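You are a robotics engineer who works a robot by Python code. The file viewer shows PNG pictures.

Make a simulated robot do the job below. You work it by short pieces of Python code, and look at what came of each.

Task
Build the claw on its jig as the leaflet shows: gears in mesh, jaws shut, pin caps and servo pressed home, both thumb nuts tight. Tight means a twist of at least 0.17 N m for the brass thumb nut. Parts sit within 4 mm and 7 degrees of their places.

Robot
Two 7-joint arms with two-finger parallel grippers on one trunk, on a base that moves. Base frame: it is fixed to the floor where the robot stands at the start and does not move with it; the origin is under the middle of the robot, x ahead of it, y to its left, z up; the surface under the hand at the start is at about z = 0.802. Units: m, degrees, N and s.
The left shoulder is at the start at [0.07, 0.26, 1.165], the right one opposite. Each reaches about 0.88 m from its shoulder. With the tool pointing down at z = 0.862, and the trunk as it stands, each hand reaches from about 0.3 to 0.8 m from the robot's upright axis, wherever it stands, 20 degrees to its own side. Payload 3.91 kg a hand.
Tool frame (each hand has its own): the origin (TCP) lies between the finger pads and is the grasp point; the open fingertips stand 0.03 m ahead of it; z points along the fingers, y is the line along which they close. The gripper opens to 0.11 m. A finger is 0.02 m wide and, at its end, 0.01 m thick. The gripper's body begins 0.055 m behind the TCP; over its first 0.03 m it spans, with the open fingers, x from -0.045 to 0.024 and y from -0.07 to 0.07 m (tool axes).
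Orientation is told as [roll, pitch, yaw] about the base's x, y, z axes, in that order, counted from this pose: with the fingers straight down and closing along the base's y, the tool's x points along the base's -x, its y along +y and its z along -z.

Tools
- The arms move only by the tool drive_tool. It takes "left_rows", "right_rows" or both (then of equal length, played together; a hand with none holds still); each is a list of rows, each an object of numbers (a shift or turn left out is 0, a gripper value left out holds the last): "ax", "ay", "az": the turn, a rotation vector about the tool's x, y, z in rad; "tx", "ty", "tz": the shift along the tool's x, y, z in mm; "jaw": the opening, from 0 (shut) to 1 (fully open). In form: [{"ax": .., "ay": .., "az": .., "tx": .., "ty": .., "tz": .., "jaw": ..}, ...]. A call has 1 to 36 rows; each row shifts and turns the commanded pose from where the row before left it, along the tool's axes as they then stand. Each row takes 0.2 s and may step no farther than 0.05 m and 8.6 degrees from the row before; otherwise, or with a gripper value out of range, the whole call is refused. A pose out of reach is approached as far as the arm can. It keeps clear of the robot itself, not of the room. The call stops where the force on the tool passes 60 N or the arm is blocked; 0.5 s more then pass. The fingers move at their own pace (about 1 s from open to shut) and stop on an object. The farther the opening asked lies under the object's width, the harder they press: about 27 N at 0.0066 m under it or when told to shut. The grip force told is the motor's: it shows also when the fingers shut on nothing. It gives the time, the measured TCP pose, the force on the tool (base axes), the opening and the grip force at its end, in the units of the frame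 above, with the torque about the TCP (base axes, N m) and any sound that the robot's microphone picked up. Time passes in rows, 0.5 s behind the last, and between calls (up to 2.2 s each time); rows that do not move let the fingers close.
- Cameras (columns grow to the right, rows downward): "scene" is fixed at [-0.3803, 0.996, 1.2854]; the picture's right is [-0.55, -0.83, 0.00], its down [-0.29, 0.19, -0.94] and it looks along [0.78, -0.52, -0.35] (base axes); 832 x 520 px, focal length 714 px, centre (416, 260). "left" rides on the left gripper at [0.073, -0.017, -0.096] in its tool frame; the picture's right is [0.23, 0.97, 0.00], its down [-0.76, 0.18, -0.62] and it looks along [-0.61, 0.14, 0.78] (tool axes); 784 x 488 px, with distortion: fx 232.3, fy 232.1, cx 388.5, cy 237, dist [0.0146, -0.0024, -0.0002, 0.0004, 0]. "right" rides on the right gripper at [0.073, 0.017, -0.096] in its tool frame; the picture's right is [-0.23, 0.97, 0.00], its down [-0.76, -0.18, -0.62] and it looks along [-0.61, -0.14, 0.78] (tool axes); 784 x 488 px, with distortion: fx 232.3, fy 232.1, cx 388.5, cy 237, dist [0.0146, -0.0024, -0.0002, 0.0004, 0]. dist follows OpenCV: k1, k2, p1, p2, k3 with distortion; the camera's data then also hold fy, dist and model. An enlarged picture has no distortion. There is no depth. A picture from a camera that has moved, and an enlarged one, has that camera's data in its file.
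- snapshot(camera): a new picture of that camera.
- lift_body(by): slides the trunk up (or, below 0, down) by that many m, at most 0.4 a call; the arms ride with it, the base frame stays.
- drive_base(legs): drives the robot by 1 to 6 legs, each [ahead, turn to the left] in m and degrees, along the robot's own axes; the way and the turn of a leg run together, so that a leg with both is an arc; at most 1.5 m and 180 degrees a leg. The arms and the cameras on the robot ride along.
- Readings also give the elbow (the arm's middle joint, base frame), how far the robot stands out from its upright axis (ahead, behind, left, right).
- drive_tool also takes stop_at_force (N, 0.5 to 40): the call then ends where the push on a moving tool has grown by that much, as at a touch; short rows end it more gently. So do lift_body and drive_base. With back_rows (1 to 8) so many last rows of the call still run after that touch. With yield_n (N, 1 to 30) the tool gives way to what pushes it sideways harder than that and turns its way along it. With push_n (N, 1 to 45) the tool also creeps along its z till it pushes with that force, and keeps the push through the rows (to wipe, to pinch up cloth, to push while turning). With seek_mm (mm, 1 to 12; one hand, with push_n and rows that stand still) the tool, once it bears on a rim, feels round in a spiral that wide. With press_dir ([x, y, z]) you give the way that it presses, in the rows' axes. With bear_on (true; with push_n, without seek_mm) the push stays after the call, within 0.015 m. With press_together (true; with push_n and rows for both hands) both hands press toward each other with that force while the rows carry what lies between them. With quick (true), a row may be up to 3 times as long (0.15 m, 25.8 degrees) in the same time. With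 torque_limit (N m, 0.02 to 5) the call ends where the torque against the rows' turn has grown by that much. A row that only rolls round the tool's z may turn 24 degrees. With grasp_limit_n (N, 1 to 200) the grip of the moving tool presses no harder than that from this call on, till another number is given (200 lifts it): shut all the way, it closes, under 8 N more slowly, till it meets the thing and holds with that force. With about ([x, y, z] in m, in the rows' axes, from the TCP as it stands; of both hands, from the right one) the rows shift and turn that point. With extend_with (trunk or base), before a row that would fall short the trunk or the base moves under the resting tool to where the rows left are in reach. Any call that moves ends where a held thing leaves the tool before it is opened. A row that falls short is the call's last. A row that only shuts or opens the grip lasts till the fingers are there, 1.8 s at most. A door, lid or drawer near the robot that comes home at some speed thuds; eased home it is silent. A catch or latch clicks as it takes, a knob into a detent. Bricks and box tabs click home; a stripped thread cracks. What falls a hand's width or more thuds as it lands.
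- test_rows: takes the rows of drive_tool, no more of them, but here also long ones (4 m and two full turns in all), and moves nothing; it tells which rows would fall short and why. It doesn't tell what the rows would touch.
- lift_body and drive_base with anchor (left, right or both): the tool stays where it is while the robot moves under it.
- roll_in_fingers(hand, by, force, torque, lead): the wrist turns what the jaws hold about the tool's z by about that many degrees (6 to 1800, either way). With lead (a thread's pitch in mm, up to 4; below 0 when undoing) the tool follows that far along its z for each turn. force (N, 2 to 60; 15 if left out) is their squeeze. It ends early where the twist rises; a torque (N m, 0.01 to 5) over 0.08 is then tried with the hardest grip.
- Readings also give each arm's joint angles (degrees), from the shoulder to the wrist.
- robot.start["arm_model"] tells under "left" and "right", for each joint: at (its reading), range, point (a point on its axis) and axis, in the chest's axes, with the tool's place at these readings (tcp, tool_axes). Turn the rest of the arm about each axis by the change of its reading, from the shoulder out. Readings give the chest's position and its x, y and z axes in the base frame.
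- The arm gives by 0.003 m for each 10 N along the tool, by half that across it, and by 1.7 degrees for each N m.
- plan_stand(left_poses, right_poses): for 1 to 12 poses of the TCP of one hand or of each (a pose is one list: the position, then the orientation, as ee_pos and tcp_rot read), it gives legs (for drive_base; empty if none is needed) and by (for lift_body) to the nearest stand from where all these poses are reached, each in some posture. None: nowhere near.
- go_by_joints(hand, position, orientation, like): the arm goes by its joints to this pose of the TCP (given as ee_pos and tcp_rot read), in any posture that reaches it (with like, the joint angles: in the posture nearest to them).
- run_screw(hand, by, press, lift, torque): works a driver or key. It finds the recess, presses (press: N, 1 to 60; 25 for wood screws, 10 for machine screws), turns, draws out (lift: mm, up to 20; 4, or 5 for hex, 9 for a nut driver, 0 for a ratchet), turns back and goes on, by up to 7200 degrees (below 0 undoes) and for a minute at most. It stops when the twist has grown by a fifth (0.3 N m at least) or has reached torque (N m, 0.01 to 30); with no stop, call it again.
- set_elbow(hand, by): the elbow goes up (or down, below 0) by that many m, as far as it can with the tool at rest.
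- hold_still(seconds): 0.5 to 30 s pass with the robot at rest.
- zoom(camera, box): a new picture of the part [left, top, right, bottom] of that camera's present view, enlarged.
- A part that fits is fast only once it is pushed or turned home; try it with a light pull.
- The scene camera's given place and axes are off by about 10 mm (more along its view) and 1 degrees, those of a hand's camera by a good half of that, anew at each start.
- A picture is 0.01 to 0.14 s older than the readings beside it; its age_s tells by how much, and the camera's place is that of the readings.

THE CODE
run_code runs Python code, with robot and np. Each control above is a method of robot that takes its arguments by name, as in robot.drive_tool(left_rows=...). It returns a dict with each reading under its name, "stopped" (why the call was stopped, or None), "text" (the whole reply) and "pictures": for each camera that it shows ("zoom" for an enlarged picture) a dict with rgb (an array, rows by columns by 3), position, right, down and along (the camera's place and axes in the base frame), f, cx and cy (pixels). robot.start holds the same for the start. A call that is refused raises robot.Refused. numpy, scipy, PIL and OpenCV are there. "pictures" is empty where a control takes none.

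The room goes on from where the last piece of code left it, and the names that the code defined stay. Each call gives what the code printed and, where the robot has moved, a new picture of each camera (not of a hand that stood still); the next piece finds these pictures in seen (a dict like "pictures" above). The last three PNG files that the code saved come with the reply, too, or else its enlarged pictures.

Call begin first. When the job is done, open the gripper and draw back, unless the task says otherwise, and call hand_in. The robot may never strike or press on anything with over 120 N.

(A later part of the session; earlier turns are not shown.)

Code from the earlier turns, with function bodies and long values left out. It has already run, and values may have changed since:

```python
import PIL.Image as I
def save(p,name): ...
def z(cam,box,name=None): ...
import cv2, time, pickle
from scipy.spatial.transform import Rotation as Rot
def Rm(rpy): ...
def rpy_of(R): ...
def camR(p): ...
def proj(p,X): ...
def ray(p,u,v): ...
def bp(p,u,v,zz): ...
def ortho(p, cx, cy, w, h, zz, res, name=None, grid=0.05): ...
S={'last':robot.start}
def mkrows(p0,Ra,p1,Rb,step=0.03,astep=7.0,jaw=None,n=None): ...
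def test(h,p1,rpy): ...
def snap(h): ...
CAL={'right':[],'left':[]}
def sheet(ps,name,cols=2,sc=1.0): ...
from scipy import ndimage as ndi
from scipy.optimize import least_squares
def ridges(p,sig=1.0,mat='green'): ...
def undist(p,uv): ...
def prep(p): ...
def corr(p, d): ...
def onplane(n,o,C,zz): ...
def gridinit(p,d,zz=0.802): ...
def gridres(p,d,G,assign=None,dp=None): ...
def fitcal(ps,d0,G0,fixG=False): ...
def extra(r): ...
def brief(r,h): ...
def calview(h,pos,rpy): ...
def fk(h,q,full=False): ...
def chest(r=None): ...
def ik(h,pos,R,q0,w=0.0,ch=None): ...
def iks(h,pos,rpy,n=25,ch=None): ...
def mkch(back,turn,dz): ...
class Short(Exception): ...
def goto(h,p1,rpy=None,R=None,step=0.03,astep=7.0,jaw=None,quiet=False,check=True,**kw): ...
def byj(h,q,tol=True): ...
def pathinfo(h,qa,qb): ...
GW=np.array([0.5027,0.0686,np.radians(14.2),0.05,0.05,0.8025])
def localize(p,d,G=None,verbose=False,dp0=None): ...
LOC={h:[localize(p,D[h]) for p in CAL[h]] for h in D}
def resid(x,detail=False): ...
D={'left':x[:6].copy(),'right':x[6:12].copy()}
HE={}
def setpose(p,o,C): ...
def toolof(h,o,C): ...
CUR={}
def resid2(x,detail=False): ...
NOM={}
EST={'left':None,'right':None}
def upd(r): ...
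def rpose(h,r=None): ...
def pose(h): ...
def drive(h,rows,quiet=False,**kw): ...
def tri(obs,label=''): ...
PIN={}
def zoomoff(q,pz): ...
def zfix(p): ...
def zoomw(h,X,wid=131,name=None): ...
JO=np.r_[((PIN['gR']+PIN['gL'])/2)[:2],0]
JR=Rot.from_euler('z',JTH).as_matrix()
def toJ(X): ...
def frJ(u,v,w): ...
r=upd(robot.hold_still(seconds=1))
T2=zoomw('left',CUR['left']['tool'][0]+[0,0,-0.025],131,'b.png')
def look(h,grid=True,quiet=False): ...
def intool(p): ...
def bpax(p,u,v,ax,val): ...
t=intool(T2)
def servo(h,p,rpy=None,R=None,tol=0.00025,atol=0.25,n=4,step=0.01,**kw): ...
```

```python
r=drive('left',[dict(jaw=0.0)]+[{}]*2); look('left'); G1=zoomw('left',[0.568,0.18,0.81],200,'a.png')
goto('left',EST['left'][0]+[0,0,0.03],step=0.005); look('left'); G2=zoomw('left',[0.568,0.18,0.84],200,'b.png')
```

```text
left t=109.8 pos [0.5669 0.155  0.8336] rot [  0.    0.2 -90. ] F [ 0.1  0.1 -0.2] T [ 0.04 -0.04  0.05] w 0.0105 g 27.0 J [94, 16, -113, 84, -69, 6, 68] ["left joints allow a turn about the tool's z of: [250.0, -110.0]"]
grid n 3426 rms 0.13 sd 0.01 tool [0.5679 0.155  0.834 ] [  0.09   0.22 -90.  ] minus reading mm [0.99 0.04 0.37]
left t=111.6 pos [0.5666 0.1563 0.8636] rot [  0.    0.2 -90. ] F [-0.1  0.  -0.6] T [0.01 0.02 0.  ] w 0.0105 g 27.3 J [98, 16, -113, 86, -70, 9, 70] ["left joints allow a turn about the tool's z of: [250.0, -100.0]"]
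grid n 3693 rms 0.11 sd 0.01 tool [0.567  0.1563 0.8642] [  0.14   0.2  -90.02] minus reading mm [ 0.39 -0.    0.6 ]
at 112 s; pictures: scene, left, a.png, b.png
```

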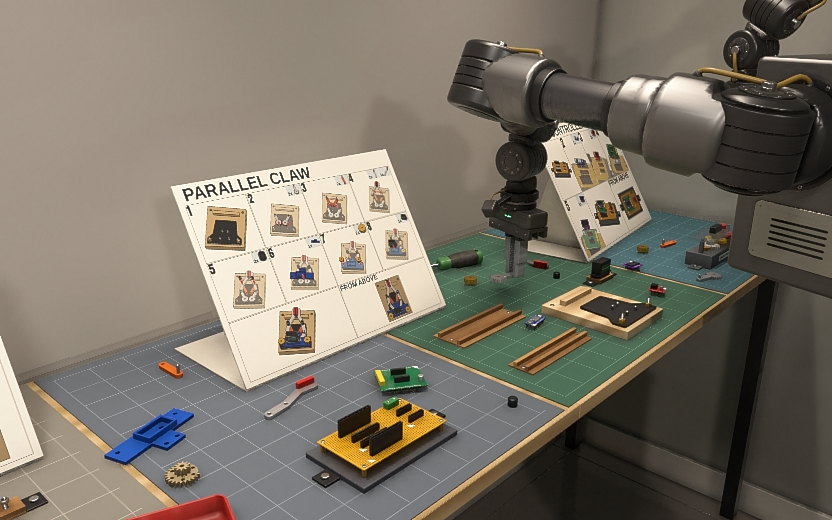

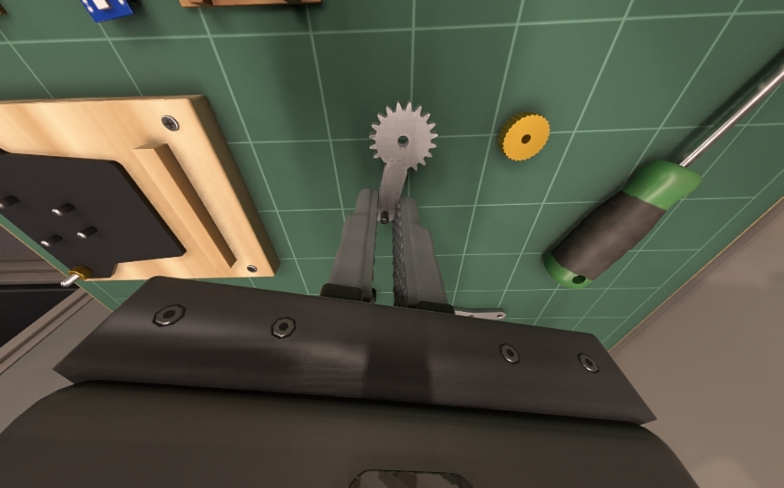

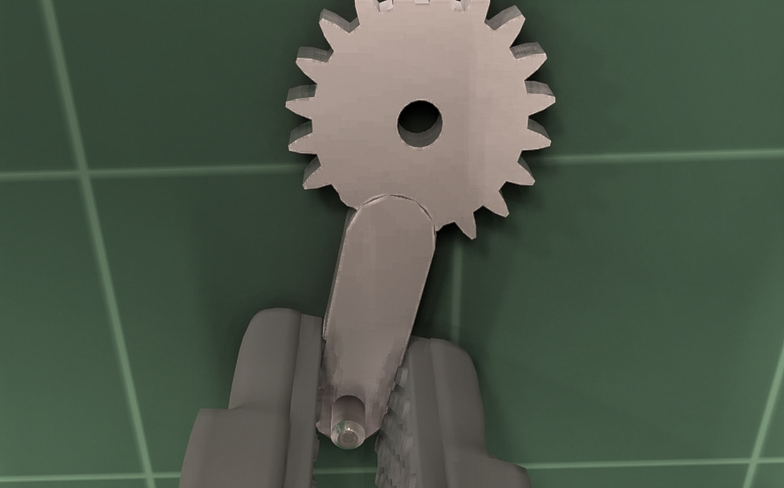

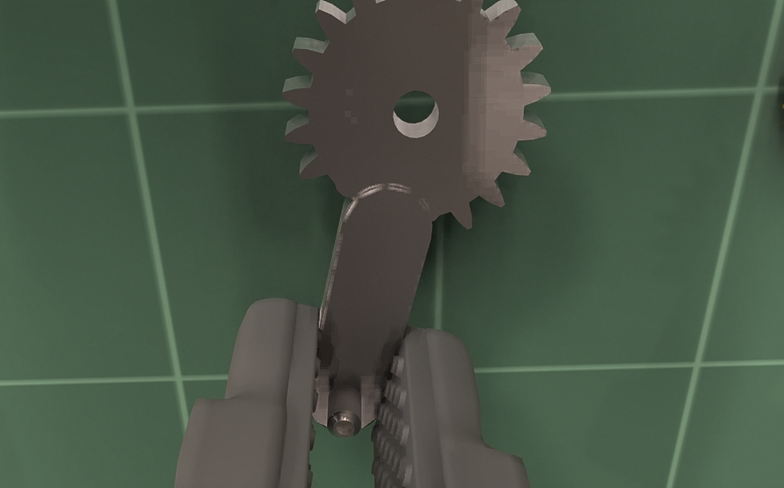

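```python
def totool(p,X): return p['tool'][1].T@(np.asarray(X)-p['tool'][0])
hT=totool(G1,bp(G1,420,124,0.8085)); pT=totool(G1,bp(G1,347,435,0.8163)); print(hT*1e3,pT*1e3)
print(bpax(intool(G2),415.5,114.5,2,hT[2])*1e3,bpax(intool(G2),343.5,425.5,2,pT[2])*1e3)
goto('left',[0.52,0.14,0.90],[0,0,230])
goto('left',[0.44,0.13,0.90],[0,0,130])
goto('left',frJ(36,32,85),[0,0,39.3]); look('left')
def jp(h): 
    return np.r_[toJ(EST[h][0]),rpy_of(EST[h][1])]
prev=jp('left')
for rows in ([{}],[{}],[dict(tx=0.3)],[dict(tx=0.3)],[dict(tx=0.3)],[dict(tx=-0.3)],[dict(tx=-0.3)],[dict(ty=0.3)],[dict(ty=0.3)],[dict(ty=-0.3)],[dict(ty=-0.3)],[dict(tz=1)],[dict(tz=1)],[dict(tz=1)],[dict(tz=-1)],[dict(tz=-1)]):
    Rp=EST['left'][1]; Pp=EST['left'][0]
    drive('left',rows,quiet=True); look('left',quiet=True)
    print(rows,np.round(Rp.T@(EST['left'][0]-Pp)*1e3,2),np.round(np.degrees(Rot.from_matrix(Rp.T@EST['left'][1]).as_rotvec()),2))
```

```text
[39.9789 -0.0079 25.6228] [-1.4925 -0.2944 17.663 ]
[39.9523 -0.0617 25.6228] [-1.6108 -0.2158 17.663 ]
left t=113.2 pos [0.5211 0.1412 0.9013] rot [  -0.2    0.  -130.4] F [ 0.  -0.4 -0.6] T [-0.02  0.06  0.01] w 0.0105 g 26.9 J [104, 17, -114, 100, -68, 10, 41] ["left joints allow a turn about the tool's z of: [220.0, -130.0]"]
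left t=116.6 pos [0.4397 0.1274 0.8999] rot [  0.    0.  130.2] F [ 1.1  0.1 -0.1] T [-0.01  0.   -0.01] w 0.0105 g 27.2 J [110, 16, -119, 119, -61, 6, -40] ["left joints allow a turn about the tool's z of: [130.0, -210.0]"]
left t=119.7 pos [0.3702 0.1312 0.8862] rot [-0.1  0.1 39.3] F [0.6 0.2 0.4] T [-0.02  0.    0.  ] w 0.0105 g 26.5 J [110, 13, -121, 133, -58, -2, -117] ["left joints allow a turn about the tool's z of: [50.0, -290.0]"]
grid n 3051 rms 0.13 sd 0.01 tool [0.3708 0.1312 0.8865] [-0.04  0.12 39.31] minus reading mm [0.58 0.04 0.33]
[{}] [-0.27  0.16 -0.14] [-0.01  0.   -0.03]
[{}] [-0.08 -0.13 -0.03] [ 0.   -0.01 -0.07]
[{'tx': 0.3}] [ 0.76 -0.4   0.13] [ 0.01 -0.01 -0.05]
[{'tx': 0.3}] [ 0.04 -0.07  0.03] [0.   0.01 0.02]
[{'tx': 0.3}] [0.04 0.02 0.03] [-0.01  0.    0.01]
[{'tx': -0.3}] [0.24 0.69 0.11] [ 0. -0.  0.]
[{'tx': -0.3}] [-0.02  0.19  0.09] [-0.01  0.   -0.  ]
[{'ty': 0.3}] [-0.27 -0.72  0.22] [0.   0.   0.02]
[{'ty': 0.3}] [-0.02  0.22 -0.  ] [ 0.   -0.   -0.01]
[{'ty': -0.3}] [-0.03 -0.04 -0.01] [ 0.   -0.   -0.01]
[{'ty': -0.3}] [-0.01 -0.01 -0.02] [ 0.  0. -0.]
[{'tz': 1}] [-0.12 -0.07  1.28] [-0.02  0.01  0.  ]
[{'tz': 1}] [ 0.01 -0.06 -0.03] [ 0.02 -0.01  0.01]
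[{'tz': 1}] [-0.18 -0.14  1.49] [-0.02  0.01 -0.01]
[{'tz': -1}] [ 0.26  0.81 -0.78] [ 0.02 -0.01  0.02]
[{'tz': -1}] [ 0.95 -0.46 -1.04] [ 0.01 -0.01 -0.02]
at 126 s; pictures: scene, left
```

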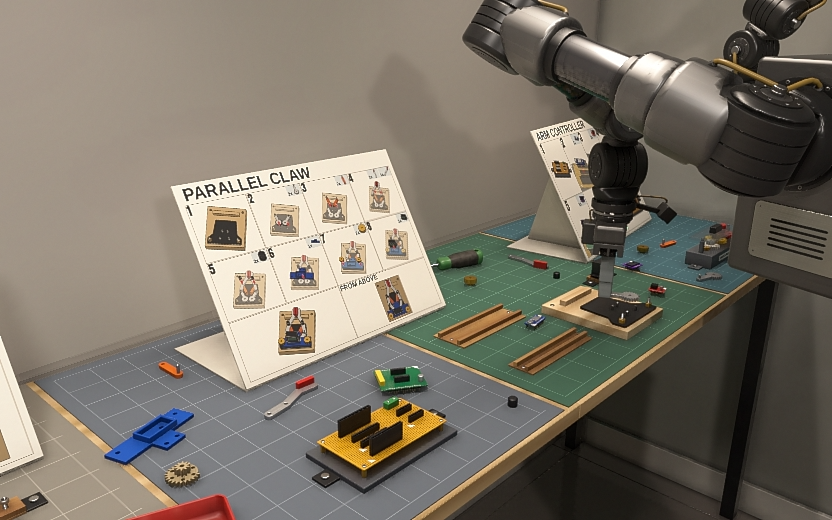

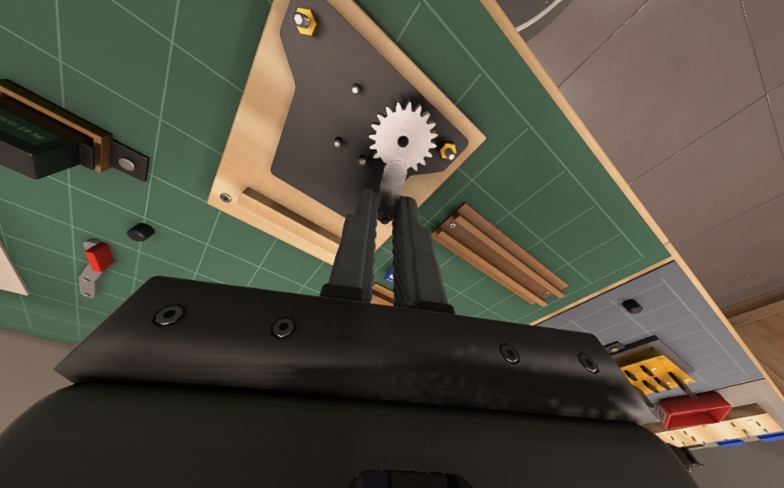

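```python
def servo(h,p,rpy=None,R=None,tol=0.0004,ztol=0.0007,atol=0.35,n=8,step=0.01,gain=0.6,**kw):
    Rb=R if R is not None else Rm(rpy); p=np.asarray(p,float)
    for i in range(n+1):
        if EST[h] is None: look(h,quiet=True)
        tp,tR=EST[h]; e=p-tp; rv=Rot.from_matrix(tR.T@Rb).as_rotvec(); a=np.degrees(np.linalg.norm(rv))
        if (np.linalg.norm(e[:2])<tol and abs(e[2])<ztol and a<atol) or i==n: break
        g=1.0 if np.linalg.norm(e)>0.002 else gain; ga=1.0 if a>1 else gain
        goto(h,tp+e*g,R=tR@Rot.from_rotvec(rv*ga).as_matrix(),step=step,astep=4,quiet=True,**kw)
    print('servo',i,'err mm',np.round((tp-p)*1e3,2),'deg',np.round(np.degrees(Rot.from_matrix(tR@Rb.T).as_rotvec()),2),'F',S['last'][h+'_wrist_force'],'w',S['last'][h+'_width'])
def servo_pt(h,fT,X,R,tol=0.0003,ztol=0.0007,atol=0.35,n=10,step=0.01,gain=0.6,**kw):
    # bring tool-fixed point fT to world X with tool orientation R
    X=np.asarray(X,float)
    for i in range(n+1):
        if EST[h] is None: look(h,quiet=True)
        tp,tR=EST[h]; cur=tp+tR@fT; e=X-cur; rv=Rot.from_matrix(tR.T@R).as_rotvec(); a=np.degrees(np.linalg.norm(rv))
        if (np.linalg.norm(e[:2])<tol and abs(e[2])<ztol and a<atol) or i==n: break
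        g=1.0 if np.linalg.norm(e)>0.002 else gain; ga=1.0 if a>1 else (gain if a>atol*0.6 else 0)
        Rn=tR@Rot.from_rotvec(rv*ga).as_matrix()
        goto(h,cur+e*g-Rn@fT,R=Rn,step=step,astep=4,quiet=True,**kw)
    print('servo_pt',i,'err mm(J)',np.round(-e@JR*1e3,2),'deg',np.round(np.degrees(Rot.from_matrix(tR@R.T).as_rotvec()),2),'F',S['last'][h+'_wrist_force'])
def where(h,fT): 
    tp,tR=EST[h]; return np.round(toJ(tp+tR@fT),2)
hB=np.array([39.96,-0.04,31.62])/1e3
RL=Rm([0,0,38.6])
servo_pt('left',hB,frJ(0,15.23,38),RL,tol=0.0008)
servo_pt('left',hB,frJ(0,15.23,29.5),RL,step=0.003)
zoomw('left',frJ(8,15,33),200,'a.png'); z('scene',[560,265,700,352],'b.png');
```

```text
servo_pt 3 err mm(J) [0.04 0.15 0.05] deg [-0.08  0.06 -0.18] F [-0.1, -0.3, -0.6]
servo_pt 10 err mm(J) [ 0.46 -0.07  0.48] deg [-0.08  0.05 -0.17] F [-0.5, -0.6, 0.0]
at 132 s; pictures: scene, left, a.png, b.png
```

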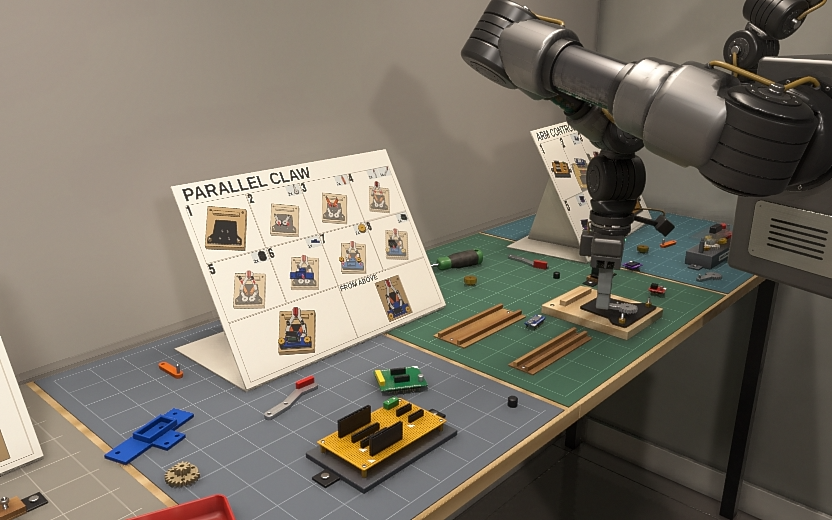

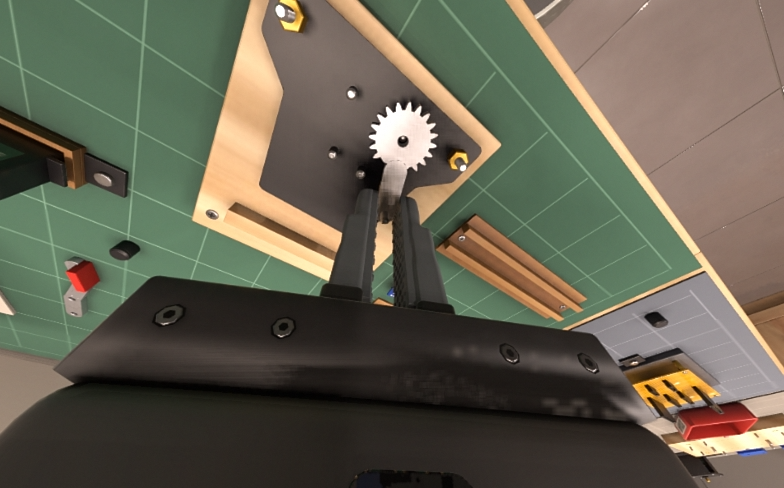

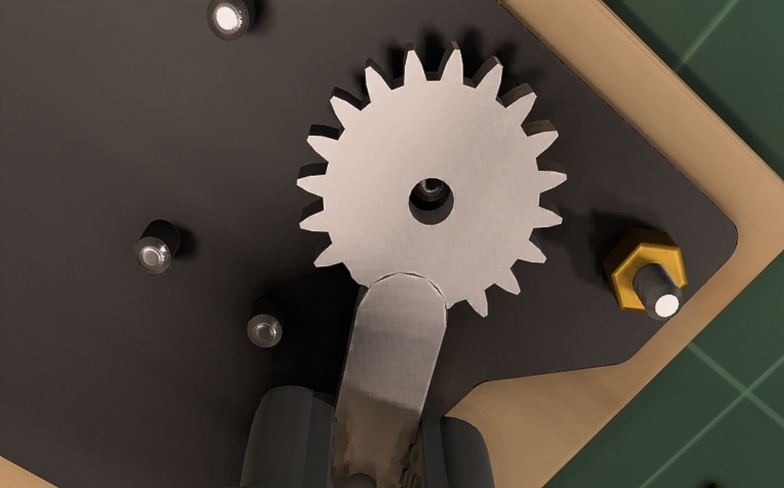

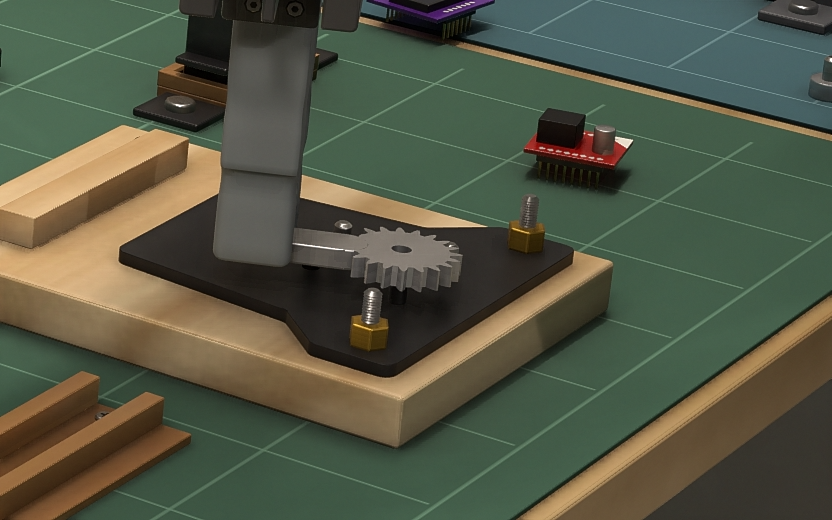

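```python
def overlay(p,items,name,sc=1):
    im=p['rgb'].astype(np.uint8).copy()
    if sc!=1: im=cv2.resize(im,None,fx=sc,fy=sc,interpolation=cv2.INTER_CUBIC)
    for X,rad,col in items:
        a=np.linspace(0,2*np.pi,25)[:-1]; pts=proj(p,np.asarray(X)+np.c_[np.cos(a),np.sin(a),0*a]*rad/1e3)
        for q in pts: cv2.circle(im,tuple(np.round(((q+0.5)*sc-0.5)*16).astype(int)),12,col,-1,cv2.LINE_AA,4)
    if name: I.fromarray(im).save(name)
    return im
def W(h,fT): tp,tR=EST[h]; return tp+tR@fT
hTt=hB-[0,0,0.006]
pz=zoomw('left',frJ(4,15,33),131); overlay(pz,[(W('left',hTt),2.7,(255,0,0)),(PIN['gL'],1.5,(0,255,0))],'a.png')
def down(h,mm,f=3.0,st=0.5,**kw):
    tp,tR=pose(h)
    r=goto(h,tp-[0,0,mm/1e3],R=tR,step=st/1e3,stop_at_force=f,check=False,**kw); look(h,quiet=True); return r
down('left',4.0); print(where('left',hB))
pz=zoomw('left',frJ(4,15,30),131); overlay(pz,[(W('left',hTt),2.7,(255,0,0)),(PIN['gL'],1.5,(0,255,0))],'b.png');
```

```text
left t=134.1 pos [0.37   0.1309 0.8587] rot [ 0.   0.1 38.4] F [0.  0.1 0.4] T [-0.05  0.05  0.  ] w 0.0105 g 27.3 J [106, 12, -122, 131, -58, -6, -120] ["left joints allow a turn about the tool's z of: [50.0, -290.0]"]
[ 0.43 15.09 26.45]
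at 134 s; pictures: scene, left, a.png, b.png
```

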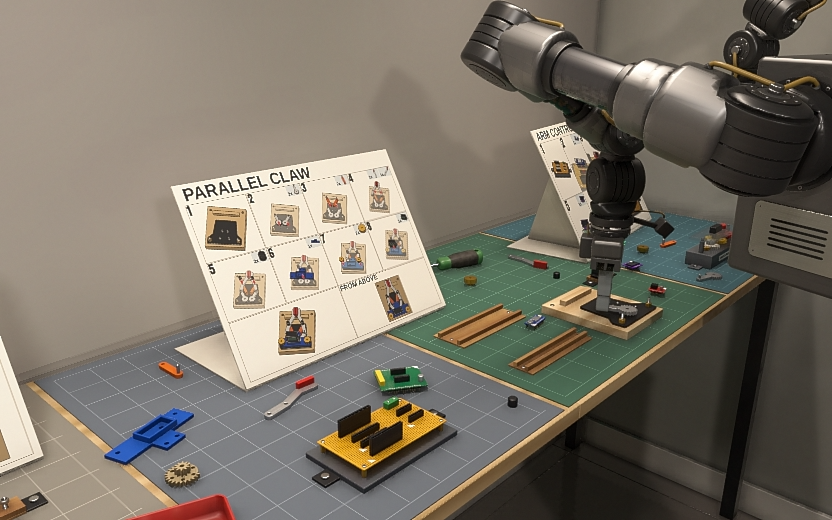

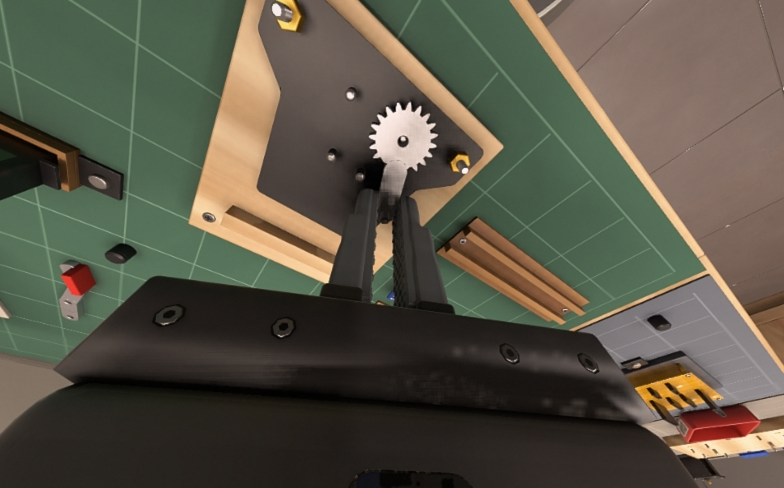

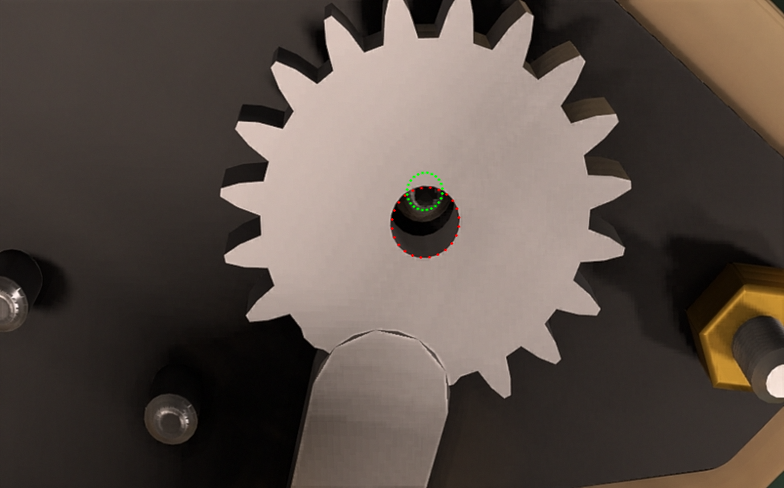

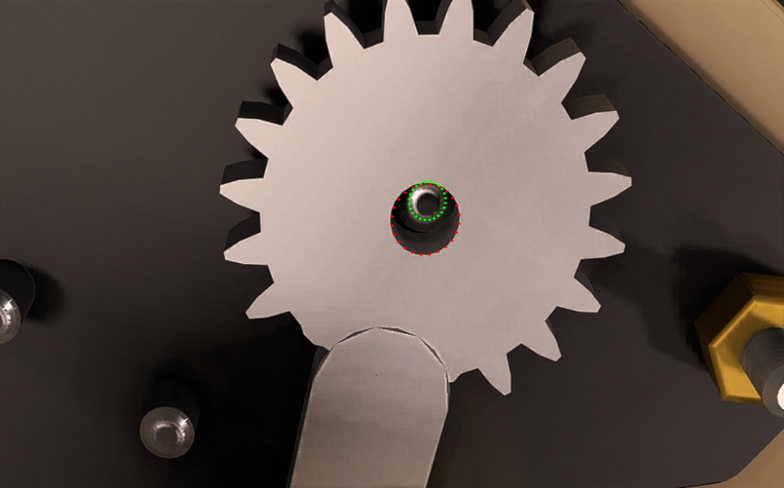

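```python
down('left',9.0,f=3.0); print(where('left',hB))
r=upd(robot.hold_still(seconds=0.6)); print(r['left_mean force'])
pz=zoomw('left',frJ(10,15,25),170); overlay(pz,[(W('left',hTt),2.7,(255,0,0)),(PIN['gL'],1.5,(0,255,0))],'b.png'); z('scene',[560,265,700,352],'c.png');
```

```text
left t=137.7 pos [0.3715 0.1302 0.8537] rot [ 0.   0.1 38.4] F [-0.1  0.6  0.4] T [0.03 0.03 0.01] w 0.0105 g 27.2 J [105, 12, -123, 130, -58, -7, -120] ["left joints allow a turn about the tool's z of: [50.0, -290.0]", "stopped in row 16 (left hand): the force on the tool changed by as much as was asked; the commanded pose now lies on the row's line, as far along as the tool got"]
[ 0.43 15.39 19.95]
[-0.42, -0.14, 0.21]
at 138 s; pictures: scene, left, b.png, c.png
```

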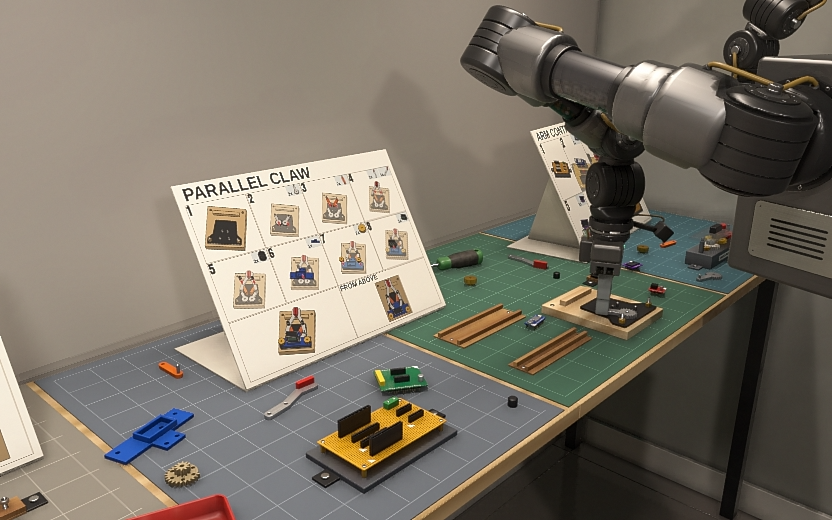

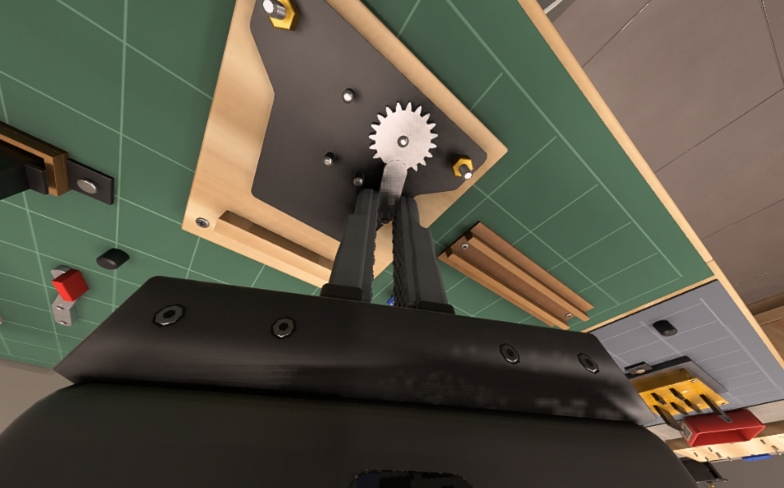

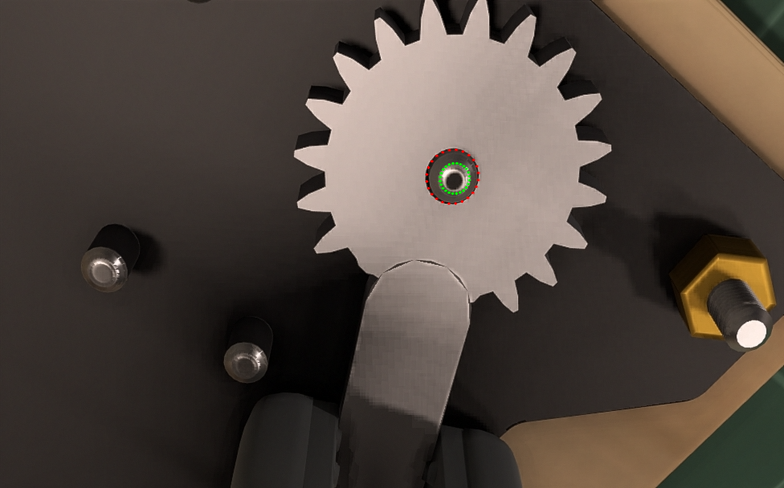

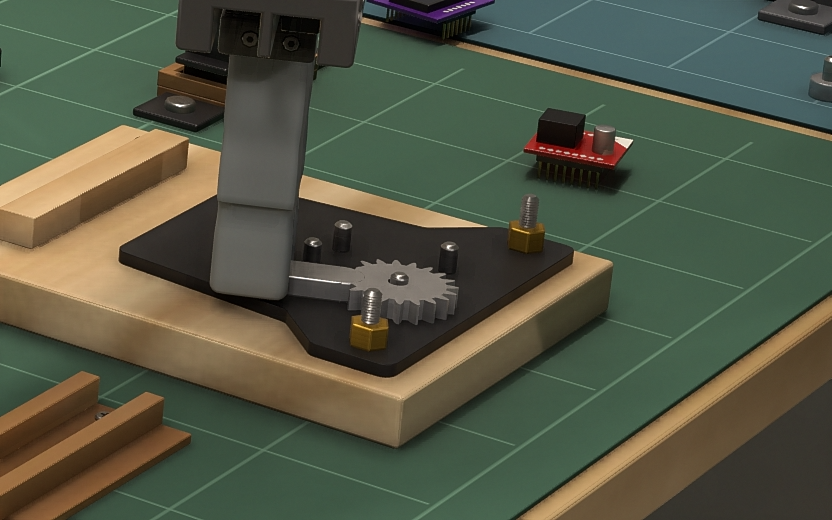

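```python
def release(h,w_mm,up=0.03):
    drive(h,[dict(jaw=w_mm/110)],quiet=True); look(h,quiet=True)
    tp,tR=pose(h); goto(h,tp+[0,0,up],R=tR,step=0.004); look(h,quiet=True)
def orthoJ(p,u,v,w,du,dv,res=0.125,name=None,grid=10):
    Wd=int(dv/res);H=int(du/res)
    vs=v+(Wd/2-np.arange(Wd))*res; us=u+(H/2-np.arange(H))*res
    X=JO+np.stack([np.repeat(us[:,None],Wd,1),np.repeat(vs[None],H,0),np.full((H,Wd),w+802.5)],-1)@JR.T/1000
    uv=proj(p,X).astype(np.float32); im=cv2.remap(p['rgb'].astype(np.uint8),uv[...,0],uv[...,1],cv2.INTER_CUBIC).copy()
    if grid:
        for gu in np.arange(np.ceil(us[-1]/grid),np.floor(us[0]/grid)+1)*grid:
            r=int(round(H/2-(gu-u)/res)); cv2.putText(im,'%d'%gu,(2,r+4),0,0.4,(255,255,0),1)
            for gv in np.arange(np.ceil(vs[-1]/grid),np.floor(vs[0]/grid)+1)*grid:
                c=int(round(Wd/2-(gv-v)/res)); cv2.drawMarker(im,(c,r),(255,255,0),0,5,1)
        for gv in np.arange(np.ceil(vs[-1]/grid),np.floor(vs[0]/grid)+1)*grid:
            c=int(round(Wd/2-(gv-v)/res)); cv2.putText(im,'%d'%gv,(c-8,12),0,0.4,(255,255,0),1)
    if name: I.fromarray(im).save(name)
    return im
release('left',17,0.03)
goto('left',frJ(60,20,95),[0,0,25],jaw=0.5); look('left')
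pz=zoomw('left',frJ(20,15,25),260,'a.png'); orthoJ(pz,20,10,25.2,80,100,0.125,'b.png');
```

```text
left t=140.7 pos [0.3705 0.13   0.8832] rot [ 0.1  0.1 39. ] F [ 0.4  0.1 -0.3] T [-0.03  0.   -0.01] w 0.017 g 0.2 J [109, 13, -120, 132, -59, -3, -118] ["left joints allow a turn about the tool's z of: [50.0, -290.0]"]
left t=141.7 pos [0.3974 0.1235 0.898 ] rot [ 0.2 -0.4 24.5] F [ 0.4 -1.   1. ] T [-0.01  0.02  0.  ] w 0.0547 g 0.0 J [111, 13, -119, 128, -59, 2, -136] ["left joints allow a turn about the tool's z of: [30.0, -310.0]"]
grid n 2974 rms 0.11 sd 0.01 tool [0.3972 0.1235 0.8986] [ 0.23 -0.31 24.64] minus reading mm [-0.24 -0.02  0.56]
at 142 s; pictures: scene, left, a.png, b.png
```

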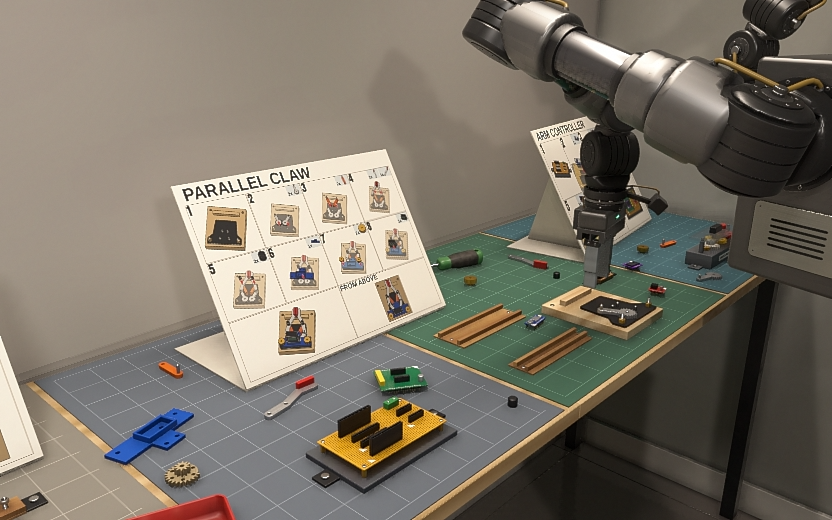

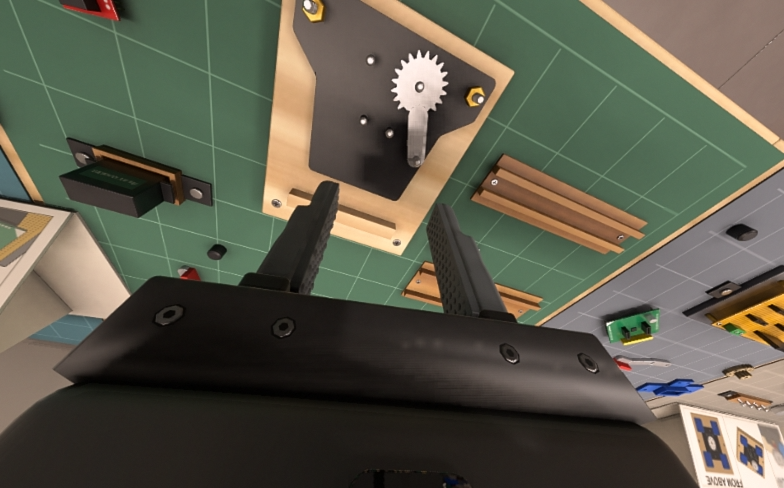

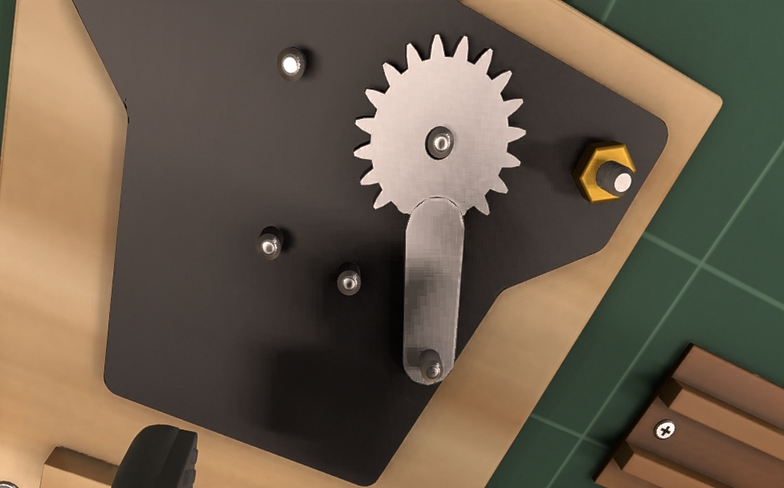

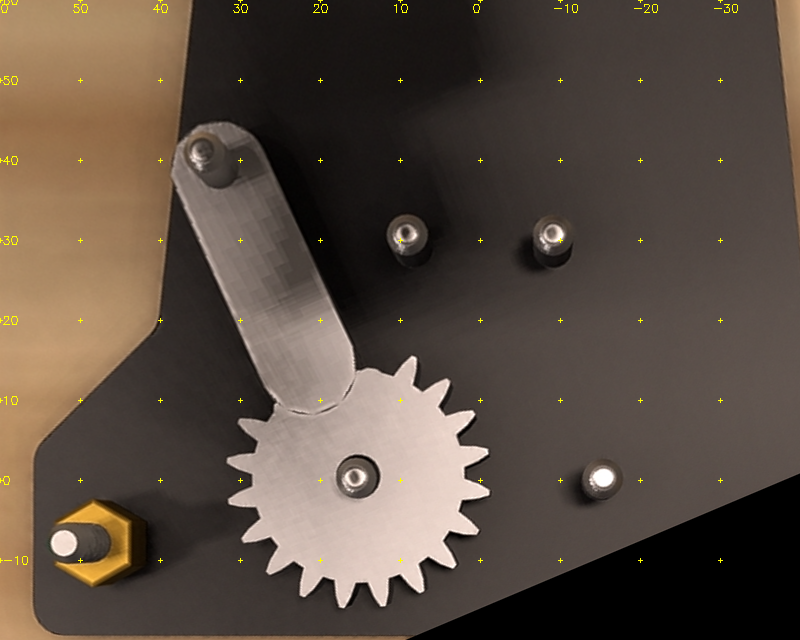

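```python
print(toJ(bp(pz,433,370,0.8025+0.033)))
GL=pz
goto('left',[0.41,0.2,0.98],[0,0,60]); goto('left',[0.40,0.40,1.02],[0,0,120])
goto('right',[0.44,-0.22,1.0],[0,0,-90],jaw=0.5); goto('right',[0.43,-0.2,0.95],[0,0,-180]); goto('right',[0.405,-0.17,0.90],[0,0,-270])
look('right'); B1=zoomw('right',[0.405,-0.215,0.81],220,'a.png'); ortho(B1,0.405,-0.215,0.08,0.05,0.8085,0.0001,'b.png',0.01);
```

```text
[38.4221 32.7176 33.    ]
left t=143.4 pos [0.4087 0.2013 0.9789] rot [-0.3  0.1 60.2] F [ 0.1 -0.1 -1. ] T [0.05 0.01 0.02] w 0.0547 g 0.1 J [123, 29, -118, 132, -62, 14, -111] ["left joints allow a turn about the tool's z of: [60.0, -280.0]"]
left t=145.6 pos [0.3997 0.4009 1.019 ] rot [ -0.1  -0.1 119.7] F [ 0.6  0.6 -0.3] T [ 0.04 -0.02 -0.02] w 0.0547 g 0.0 J [139, 58, -131, 127, -78, 21, -88] ["left joints allow a turn about the tool's z of: [80.0, -260.0]"]
right t=149.0 pos [ 0.4399 -0.2201  0.997 ] rot [ -0.1   0.1 -90. ] F [ 0.4  0.4 -0.3] T [ 0.03  0.02 -0.01] w 0.0551 g 0.1 J [126, 30, -122, 125, -63, 19, -90] ["right joints allow a turn about the tool's z of: [260.0, -80.0]"]
right t=152.0 pos [ 0.432  -0.2012  0.95  ] rot [   0.1   -0.1 -179.9] F [ 0.5 -0.3  0.5] T [0.06 0.02 0.03] w 0.0551 g 0.1 J [118, 28, -120, 126, -63, 11, 5] ["right joints allow a turn about the tool's z of: [160.0, -170.0]"]
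right t=155.0 pos [ 0.4051 -0.1689  0.9007] rot [-0.3  0.3 89.8] F [0.4 0.3 1.2] T [ 0.    0.02 -0.03] w 0.0551 g 0.0 J [110, 22, -119, 130, -62, 1, 104] ["right joints allow a turn about the tool's z of: [70.0, -270.0]"]
grid n 324 rms 0.09 sd 0.18 tool [ 0.405  -0.1693  0.901 ] [-0.3   0.21 89.72] minus reading mm [-0.12 -0.36  0.34]
at 155 s; pictures: scene, right, left, a.png, b.png
```

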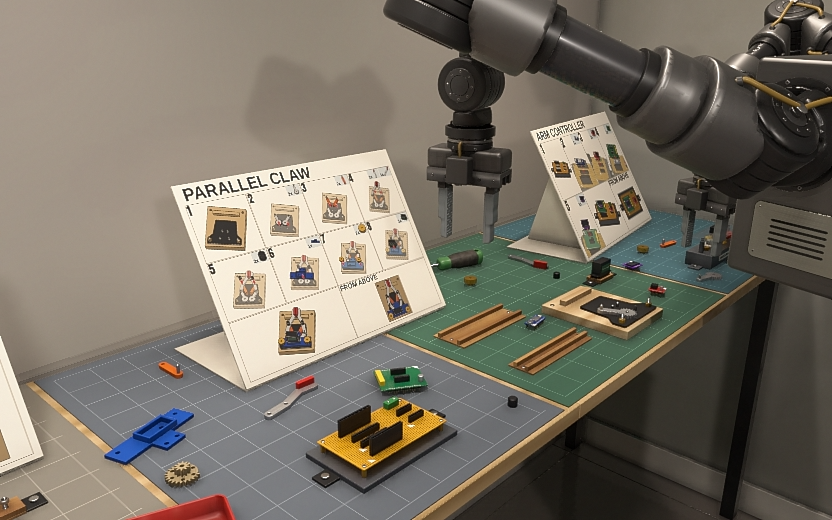

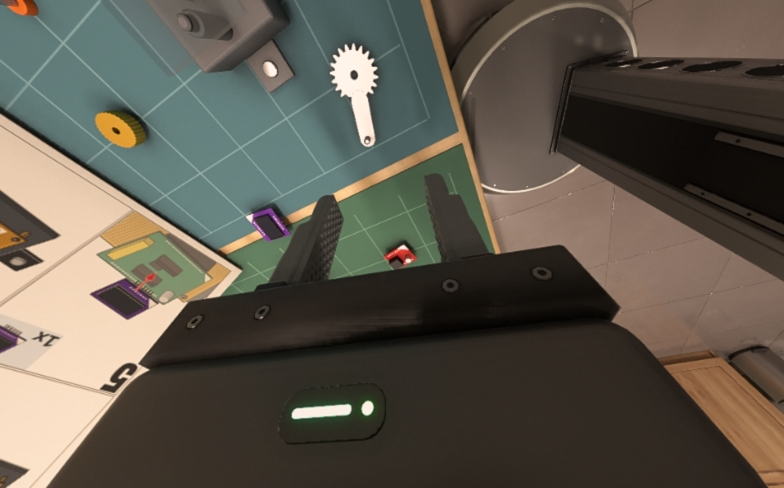

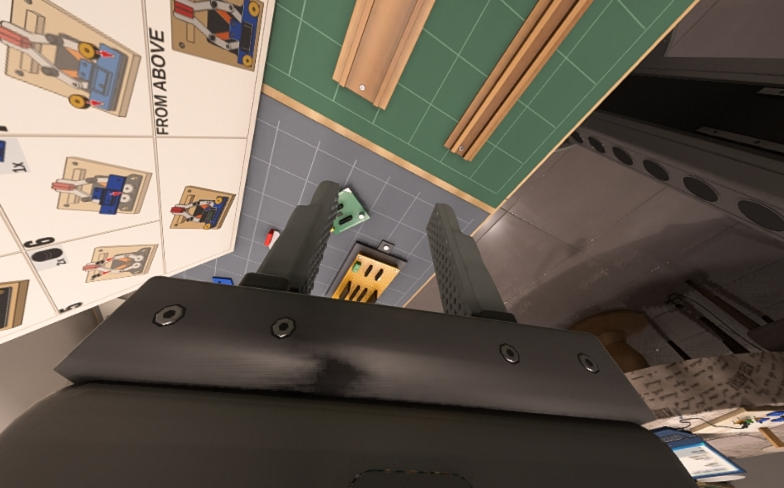

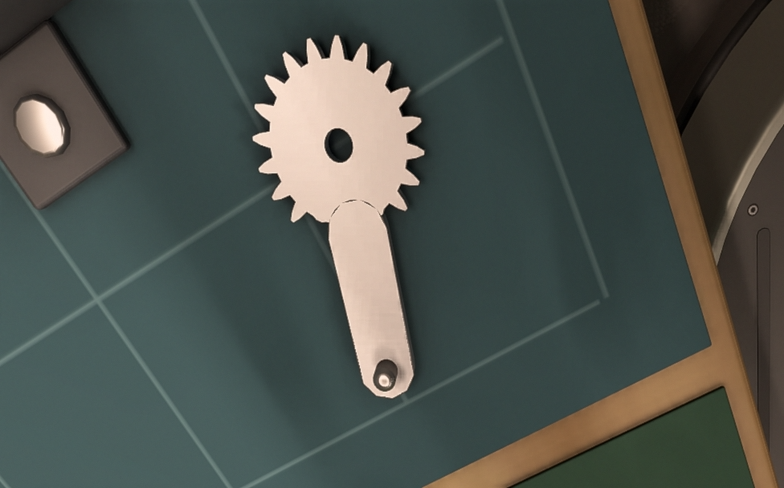

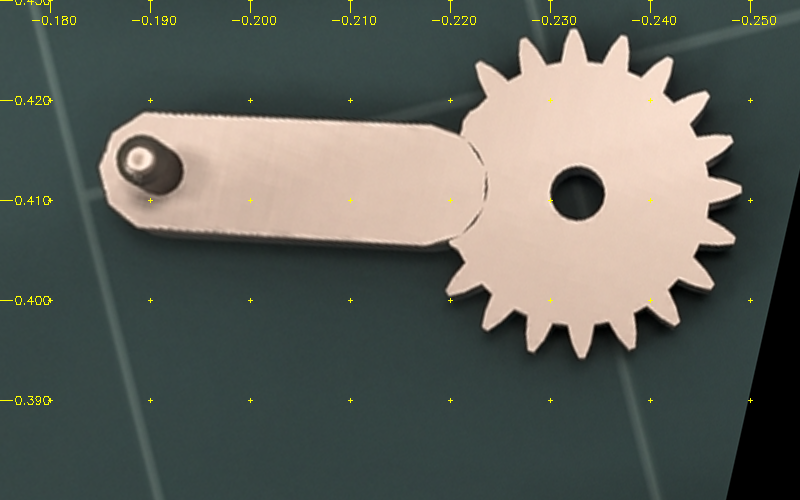

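```python
def ridges(p,sig=1.0,mat='green'):
    rgb=p['rgb'].astype(np.uint8); g=rgb.astype(float).mean(2); med=cv2.medianBlur(rgb,7).astype(float)
    R_,G_,B_=med[...,0],med[...,1],med[...,2]
    if mat=='green': ok=(G_>R_*1.08)&(G_>B_*1.15)&(G_>45)
    elif mat=='blue': ok=(G_>R_*1.15)&(B_>G_*0.92)&(B_<G_*1.3)&(G_>40)
    else: ok=(B_>R_*0.97)&(B_<R_*1.25)&(np.abs(G_-R_)<0.1*R_)&(G_>45)&(G_<190)
    ok=ndi.binary_erosion(ok,iterations=4)
    D_=lambda a,b: ndi.gaussian_filter(g,sig,order=(a,b))
    gx,gy,gxx,gyy,gxy=D_(0,1),D_(1,0),D_(0,2),D_(2,0),D_(1,1)
    tr=(gxx+gyy)/2; df=np.sqrt(((gxx-gyy)/2)**2+gxy**2); l1=tr-df; l2=tr+df
    ang=0.5*np.arctan2(2*gxy,gxx-gyy)+np.pi/2; nx,ny=np.cos(ang),np.sin(ang)
    t=-(gx*nx+gy*ny)/np.where(np.abs(l1)<1e-6,-1e-6,l1)
    m=ok&(l1<-2.0)&(np.abs(l2)<0.35*np.abs(l1))&(np.abs(t*nx)<=0.5)&(np.abs(t*ny)<=0.5)
    m[:4]=0;m[-4:]=0;m[:,:4]=0;m[:,-4:]=0
    v,u=np.nonzero(m); return np.stack([u+(t*nx)[m],v+(t*ny)[m],nx[m],ny[m]],1)
def prepm(p,mat):
    p=dict(p); rg=ridges(p,mat=mat)
    if len(rg)<20: return None
    p['rg']=rg; p['n']=undist(p,rg[:,:2]); p['n2']=undist(p,rg[:,:2]+0.5*rg[:,2:]); p['n3']=undist(p,rg[:,:2]+0.5*np.c_[-rg[:,3],rg[:,2]]); return p
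def gridphase(q,mat):
    p=prepm(q['raw'],mat); X=onplane(p['n'],q['position'],camR(q),0.8025); T=onplane(p['n3'],q['position'],camR(q),0.8025)-X
    a=np.arctan2(T[:,1],T[:,0]); th=GW[2]; E=np.array([[np.cos(th),np.sin(th)],[-np.sin(th),np.cos(th)]]); s=(X[:,:2]-GW[:2])@E.T
    ph=[]
    for k,sel in ((0,np.abs(np.sin(a-th))>0.98),(1,np.abs(np.cos(a-th))>0.98)):
        A=np.mean(np.exp(2j*np.pi*s[sel,k]/0.05)); ph.append(np.angle(A)/2/np.pi*0.05); print(k,sel.sum(),abs(A),ph[-1],s[sel,k].min(),s[sel,k].max())
    G=GW.copy(); G[:2]+=np.array(ph)@E; return G
GRIDS={'green':GW}
GRIDS['blue']=gridphase(CUR['right'],'blue')
q=look('left'); gridphase(q,'grey')
for k in (0,1,10):
    l=LOC['right'][k]; q=setpose(CAL['right'][k],l['o'],l['C']); q['raw']=CAL['right'][k]; gridphase(q,'blue')
for k in (7,8):
    l=LOC['left'][k]; q=setpose(CAL['left'][k],l['o'],l['C']); q['raw']=CAL['left'][k]; gridphase(q,'grey')
```

```text
0 1053 0.9998761486269064 -0.0001447635326412051 -0.20004786802437344 0.05020566935165098
1 666 0.99959095815624 -0.019704705603066013 -0.3694161393852497 -0.2198122832758984
grid n 1336 rms 0.08 sd 0.08 tool [0.4002 0.4005 1.0187] [  0.12   0.03 119.8 ] minus reading mm [1.07 0.08 1.51]
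0 242 0.9930484444747457 0.00016437716315203507 -0.2002821420206132 0.1506202860222364
1 309 0.999557350741894 0.009914752004052247 0.40970240825589693 0.7102450522917851
0 683 0.9968739282167187 -0.0001013963841809989 -0.19992916222352908 0.15102573175677286
1 1036 0.9519941448726467 -0.019792767900942716 -0.6699764069307445 -0.2030866938225191
0 528 0.9996962782717388 7.041228374042085e-05 -0.20036491000929252 0.05005050375164064
1 928 0.983725997633205 -0.020170874642957463 -0.670458199464979 -0.20363449413705312
0 673 0.9996154619959656 2.672950313831932e-05 -0.20000319524428872 0.10038864699268527
1 1280 0.9517816800029569 -0.019529108300586656 -0.6695836085513714 -0.20333345446344037
0 151 0.9994313088919258 6.406236605455625e-05 -0.2001258368595867 0.10081763689663865
1 452 0.9666373788910937 0.010256837605179989 0.16951968170265735 0.7615224793517873
0 164 0.9993508589696036 -3.2579840213597144e-05 -0.10024635732319194 0.15095663626225375
1 374 0.9992084507505361 0.009980420685346516 0.4095416254666246 0.7607834989591985
at 155 s; pictures: none, as the robot has not moved
```

```python
E_=np.array([[np.cos(GW[2]),np.sin(GW[2])],[-np.sin(GW[2]),np.cos(GW[2])]])
def mkG(dv): G=GW.copy(); G[:2]+=np.array([0,dv])@E_; return G
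GRIDS={'green':(GW,(-0.19,0.37)),'blue':(mkG(-0.020),(-0.69,-0.215)),'grey':(mkG(0.010),(0.39,0.87))}
OFFS={'dp':np.zeros(6)}
def localize(p,d,dp0=None):
    x=np.zeros(6) if dp0 is None else dp0.copy(); parts=[]
    for mat,(G,(lo,hi)) in GRIDS.items():
        pm=prepm(p,mat)
        if pm is None: continue
        a=gridres(pm,d,G,None,x)
        o,C=corr(pm,d); X=onplane(pm['n'],o,C,0.8025); s=((X[:,:2]-GW[:2])@E_.T)[a[0]]; dd=(pm['n']@C)[a[0],2]
        m=(s[:,1]>lo)&(s[:,1]<hi)&(s[:,0]>-0.215)&(s[:,0]<0.32)&(dd<0)
        a=tuple(v[m] for v in a)
        if len(a[0])>30: parts.append((pm,G,a))
    if sum(len(a[0]) for _,_,a in parts)<150: return None
    for thr in (None,2.0,0.6):
        pp=[]
        for pm,G,a in parts:
            if thr:
                r=gridres(pm,d,G,a,x); a=tuple(v[np.abs(r)<thr] for v in a)
            pp.append((pm,G,a))
        s=least_squares(lambda x:np.r_[np.concatenate([gridres(pm,d,G,a,x) for pm,G,a in pp]),x[:3]/0.003*0.3,x[3:]/np.radians(0.4)*0.3],x,loss='soft_l1',f_scale=0.3,x_scale='jac'); x=s.x
    o,C=corr(p,d); o=o+x[:3]; C=C@Rot.from_rotvec(x[3:]).as_matrix().T
    cov=np.linalg.inv(s.jac.T@s.jac)*0.15**2; n=sum(len(a[0]) for _,_,a in pp); n0=sum(len(a[0]) for _,_,a in parts)
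    if n<0.6*n0: print('few inliers',n,n0)
    return dict(o=o,C=C,dp=x,rms=np.sqrt(np.mean(s.fun**2)),n=n,sd=np.sqrt(np.diag(cov)))
q=look('right'); B1=setpose(B1,q['position'],camR(q))
hB_=bp(B1,339,145.5,0.8085); pB_=bp(B1,384.5,381,0.8163); d=(pB_-hB_)[:2]; yawB=np.degrees(np.arctan2(d[1],d[0])); print(hB_,pB_,np.linalg.norm(d),yawB)
g=hB_[:2]+d/np.linalg.norm(d)*0.0398
servo('right',[*g,0.850],[0,0,yawB],jaw=0.2,tol=0.001)
servo('right',[*g,0.8338],[0,0,yawB],step=0.004,tol=0.0007)
zoomw('right',(hB_+pB_)/2,220,'a.png');
```

```text
grid n 2034 rms 0.13 sd 0.03 tool [ 0.4051 -0.1692  0.9014] [-0.25  0.35 89.66] minus reading mm [-0.04 -0.28  0.73]
[ 0.4106 -0.2328  0.8085] [ 0.4128 -0.1908  0.8163] 0.042051747466068934 86.95455684153217
servo 1 err mm [-0.17 -0.12 -0.32] deg [-0.01  0.16  0.24] F [-1.3, -0.3, 0.1] w 0.0222
servo 1 err mm [0.11 0.01 0.2 ] deg [0.04 0.15 0.24] F [0.4, -0.7, -0.5] w 0.0222
at 158 s; pictures: scene, right, a.png
```

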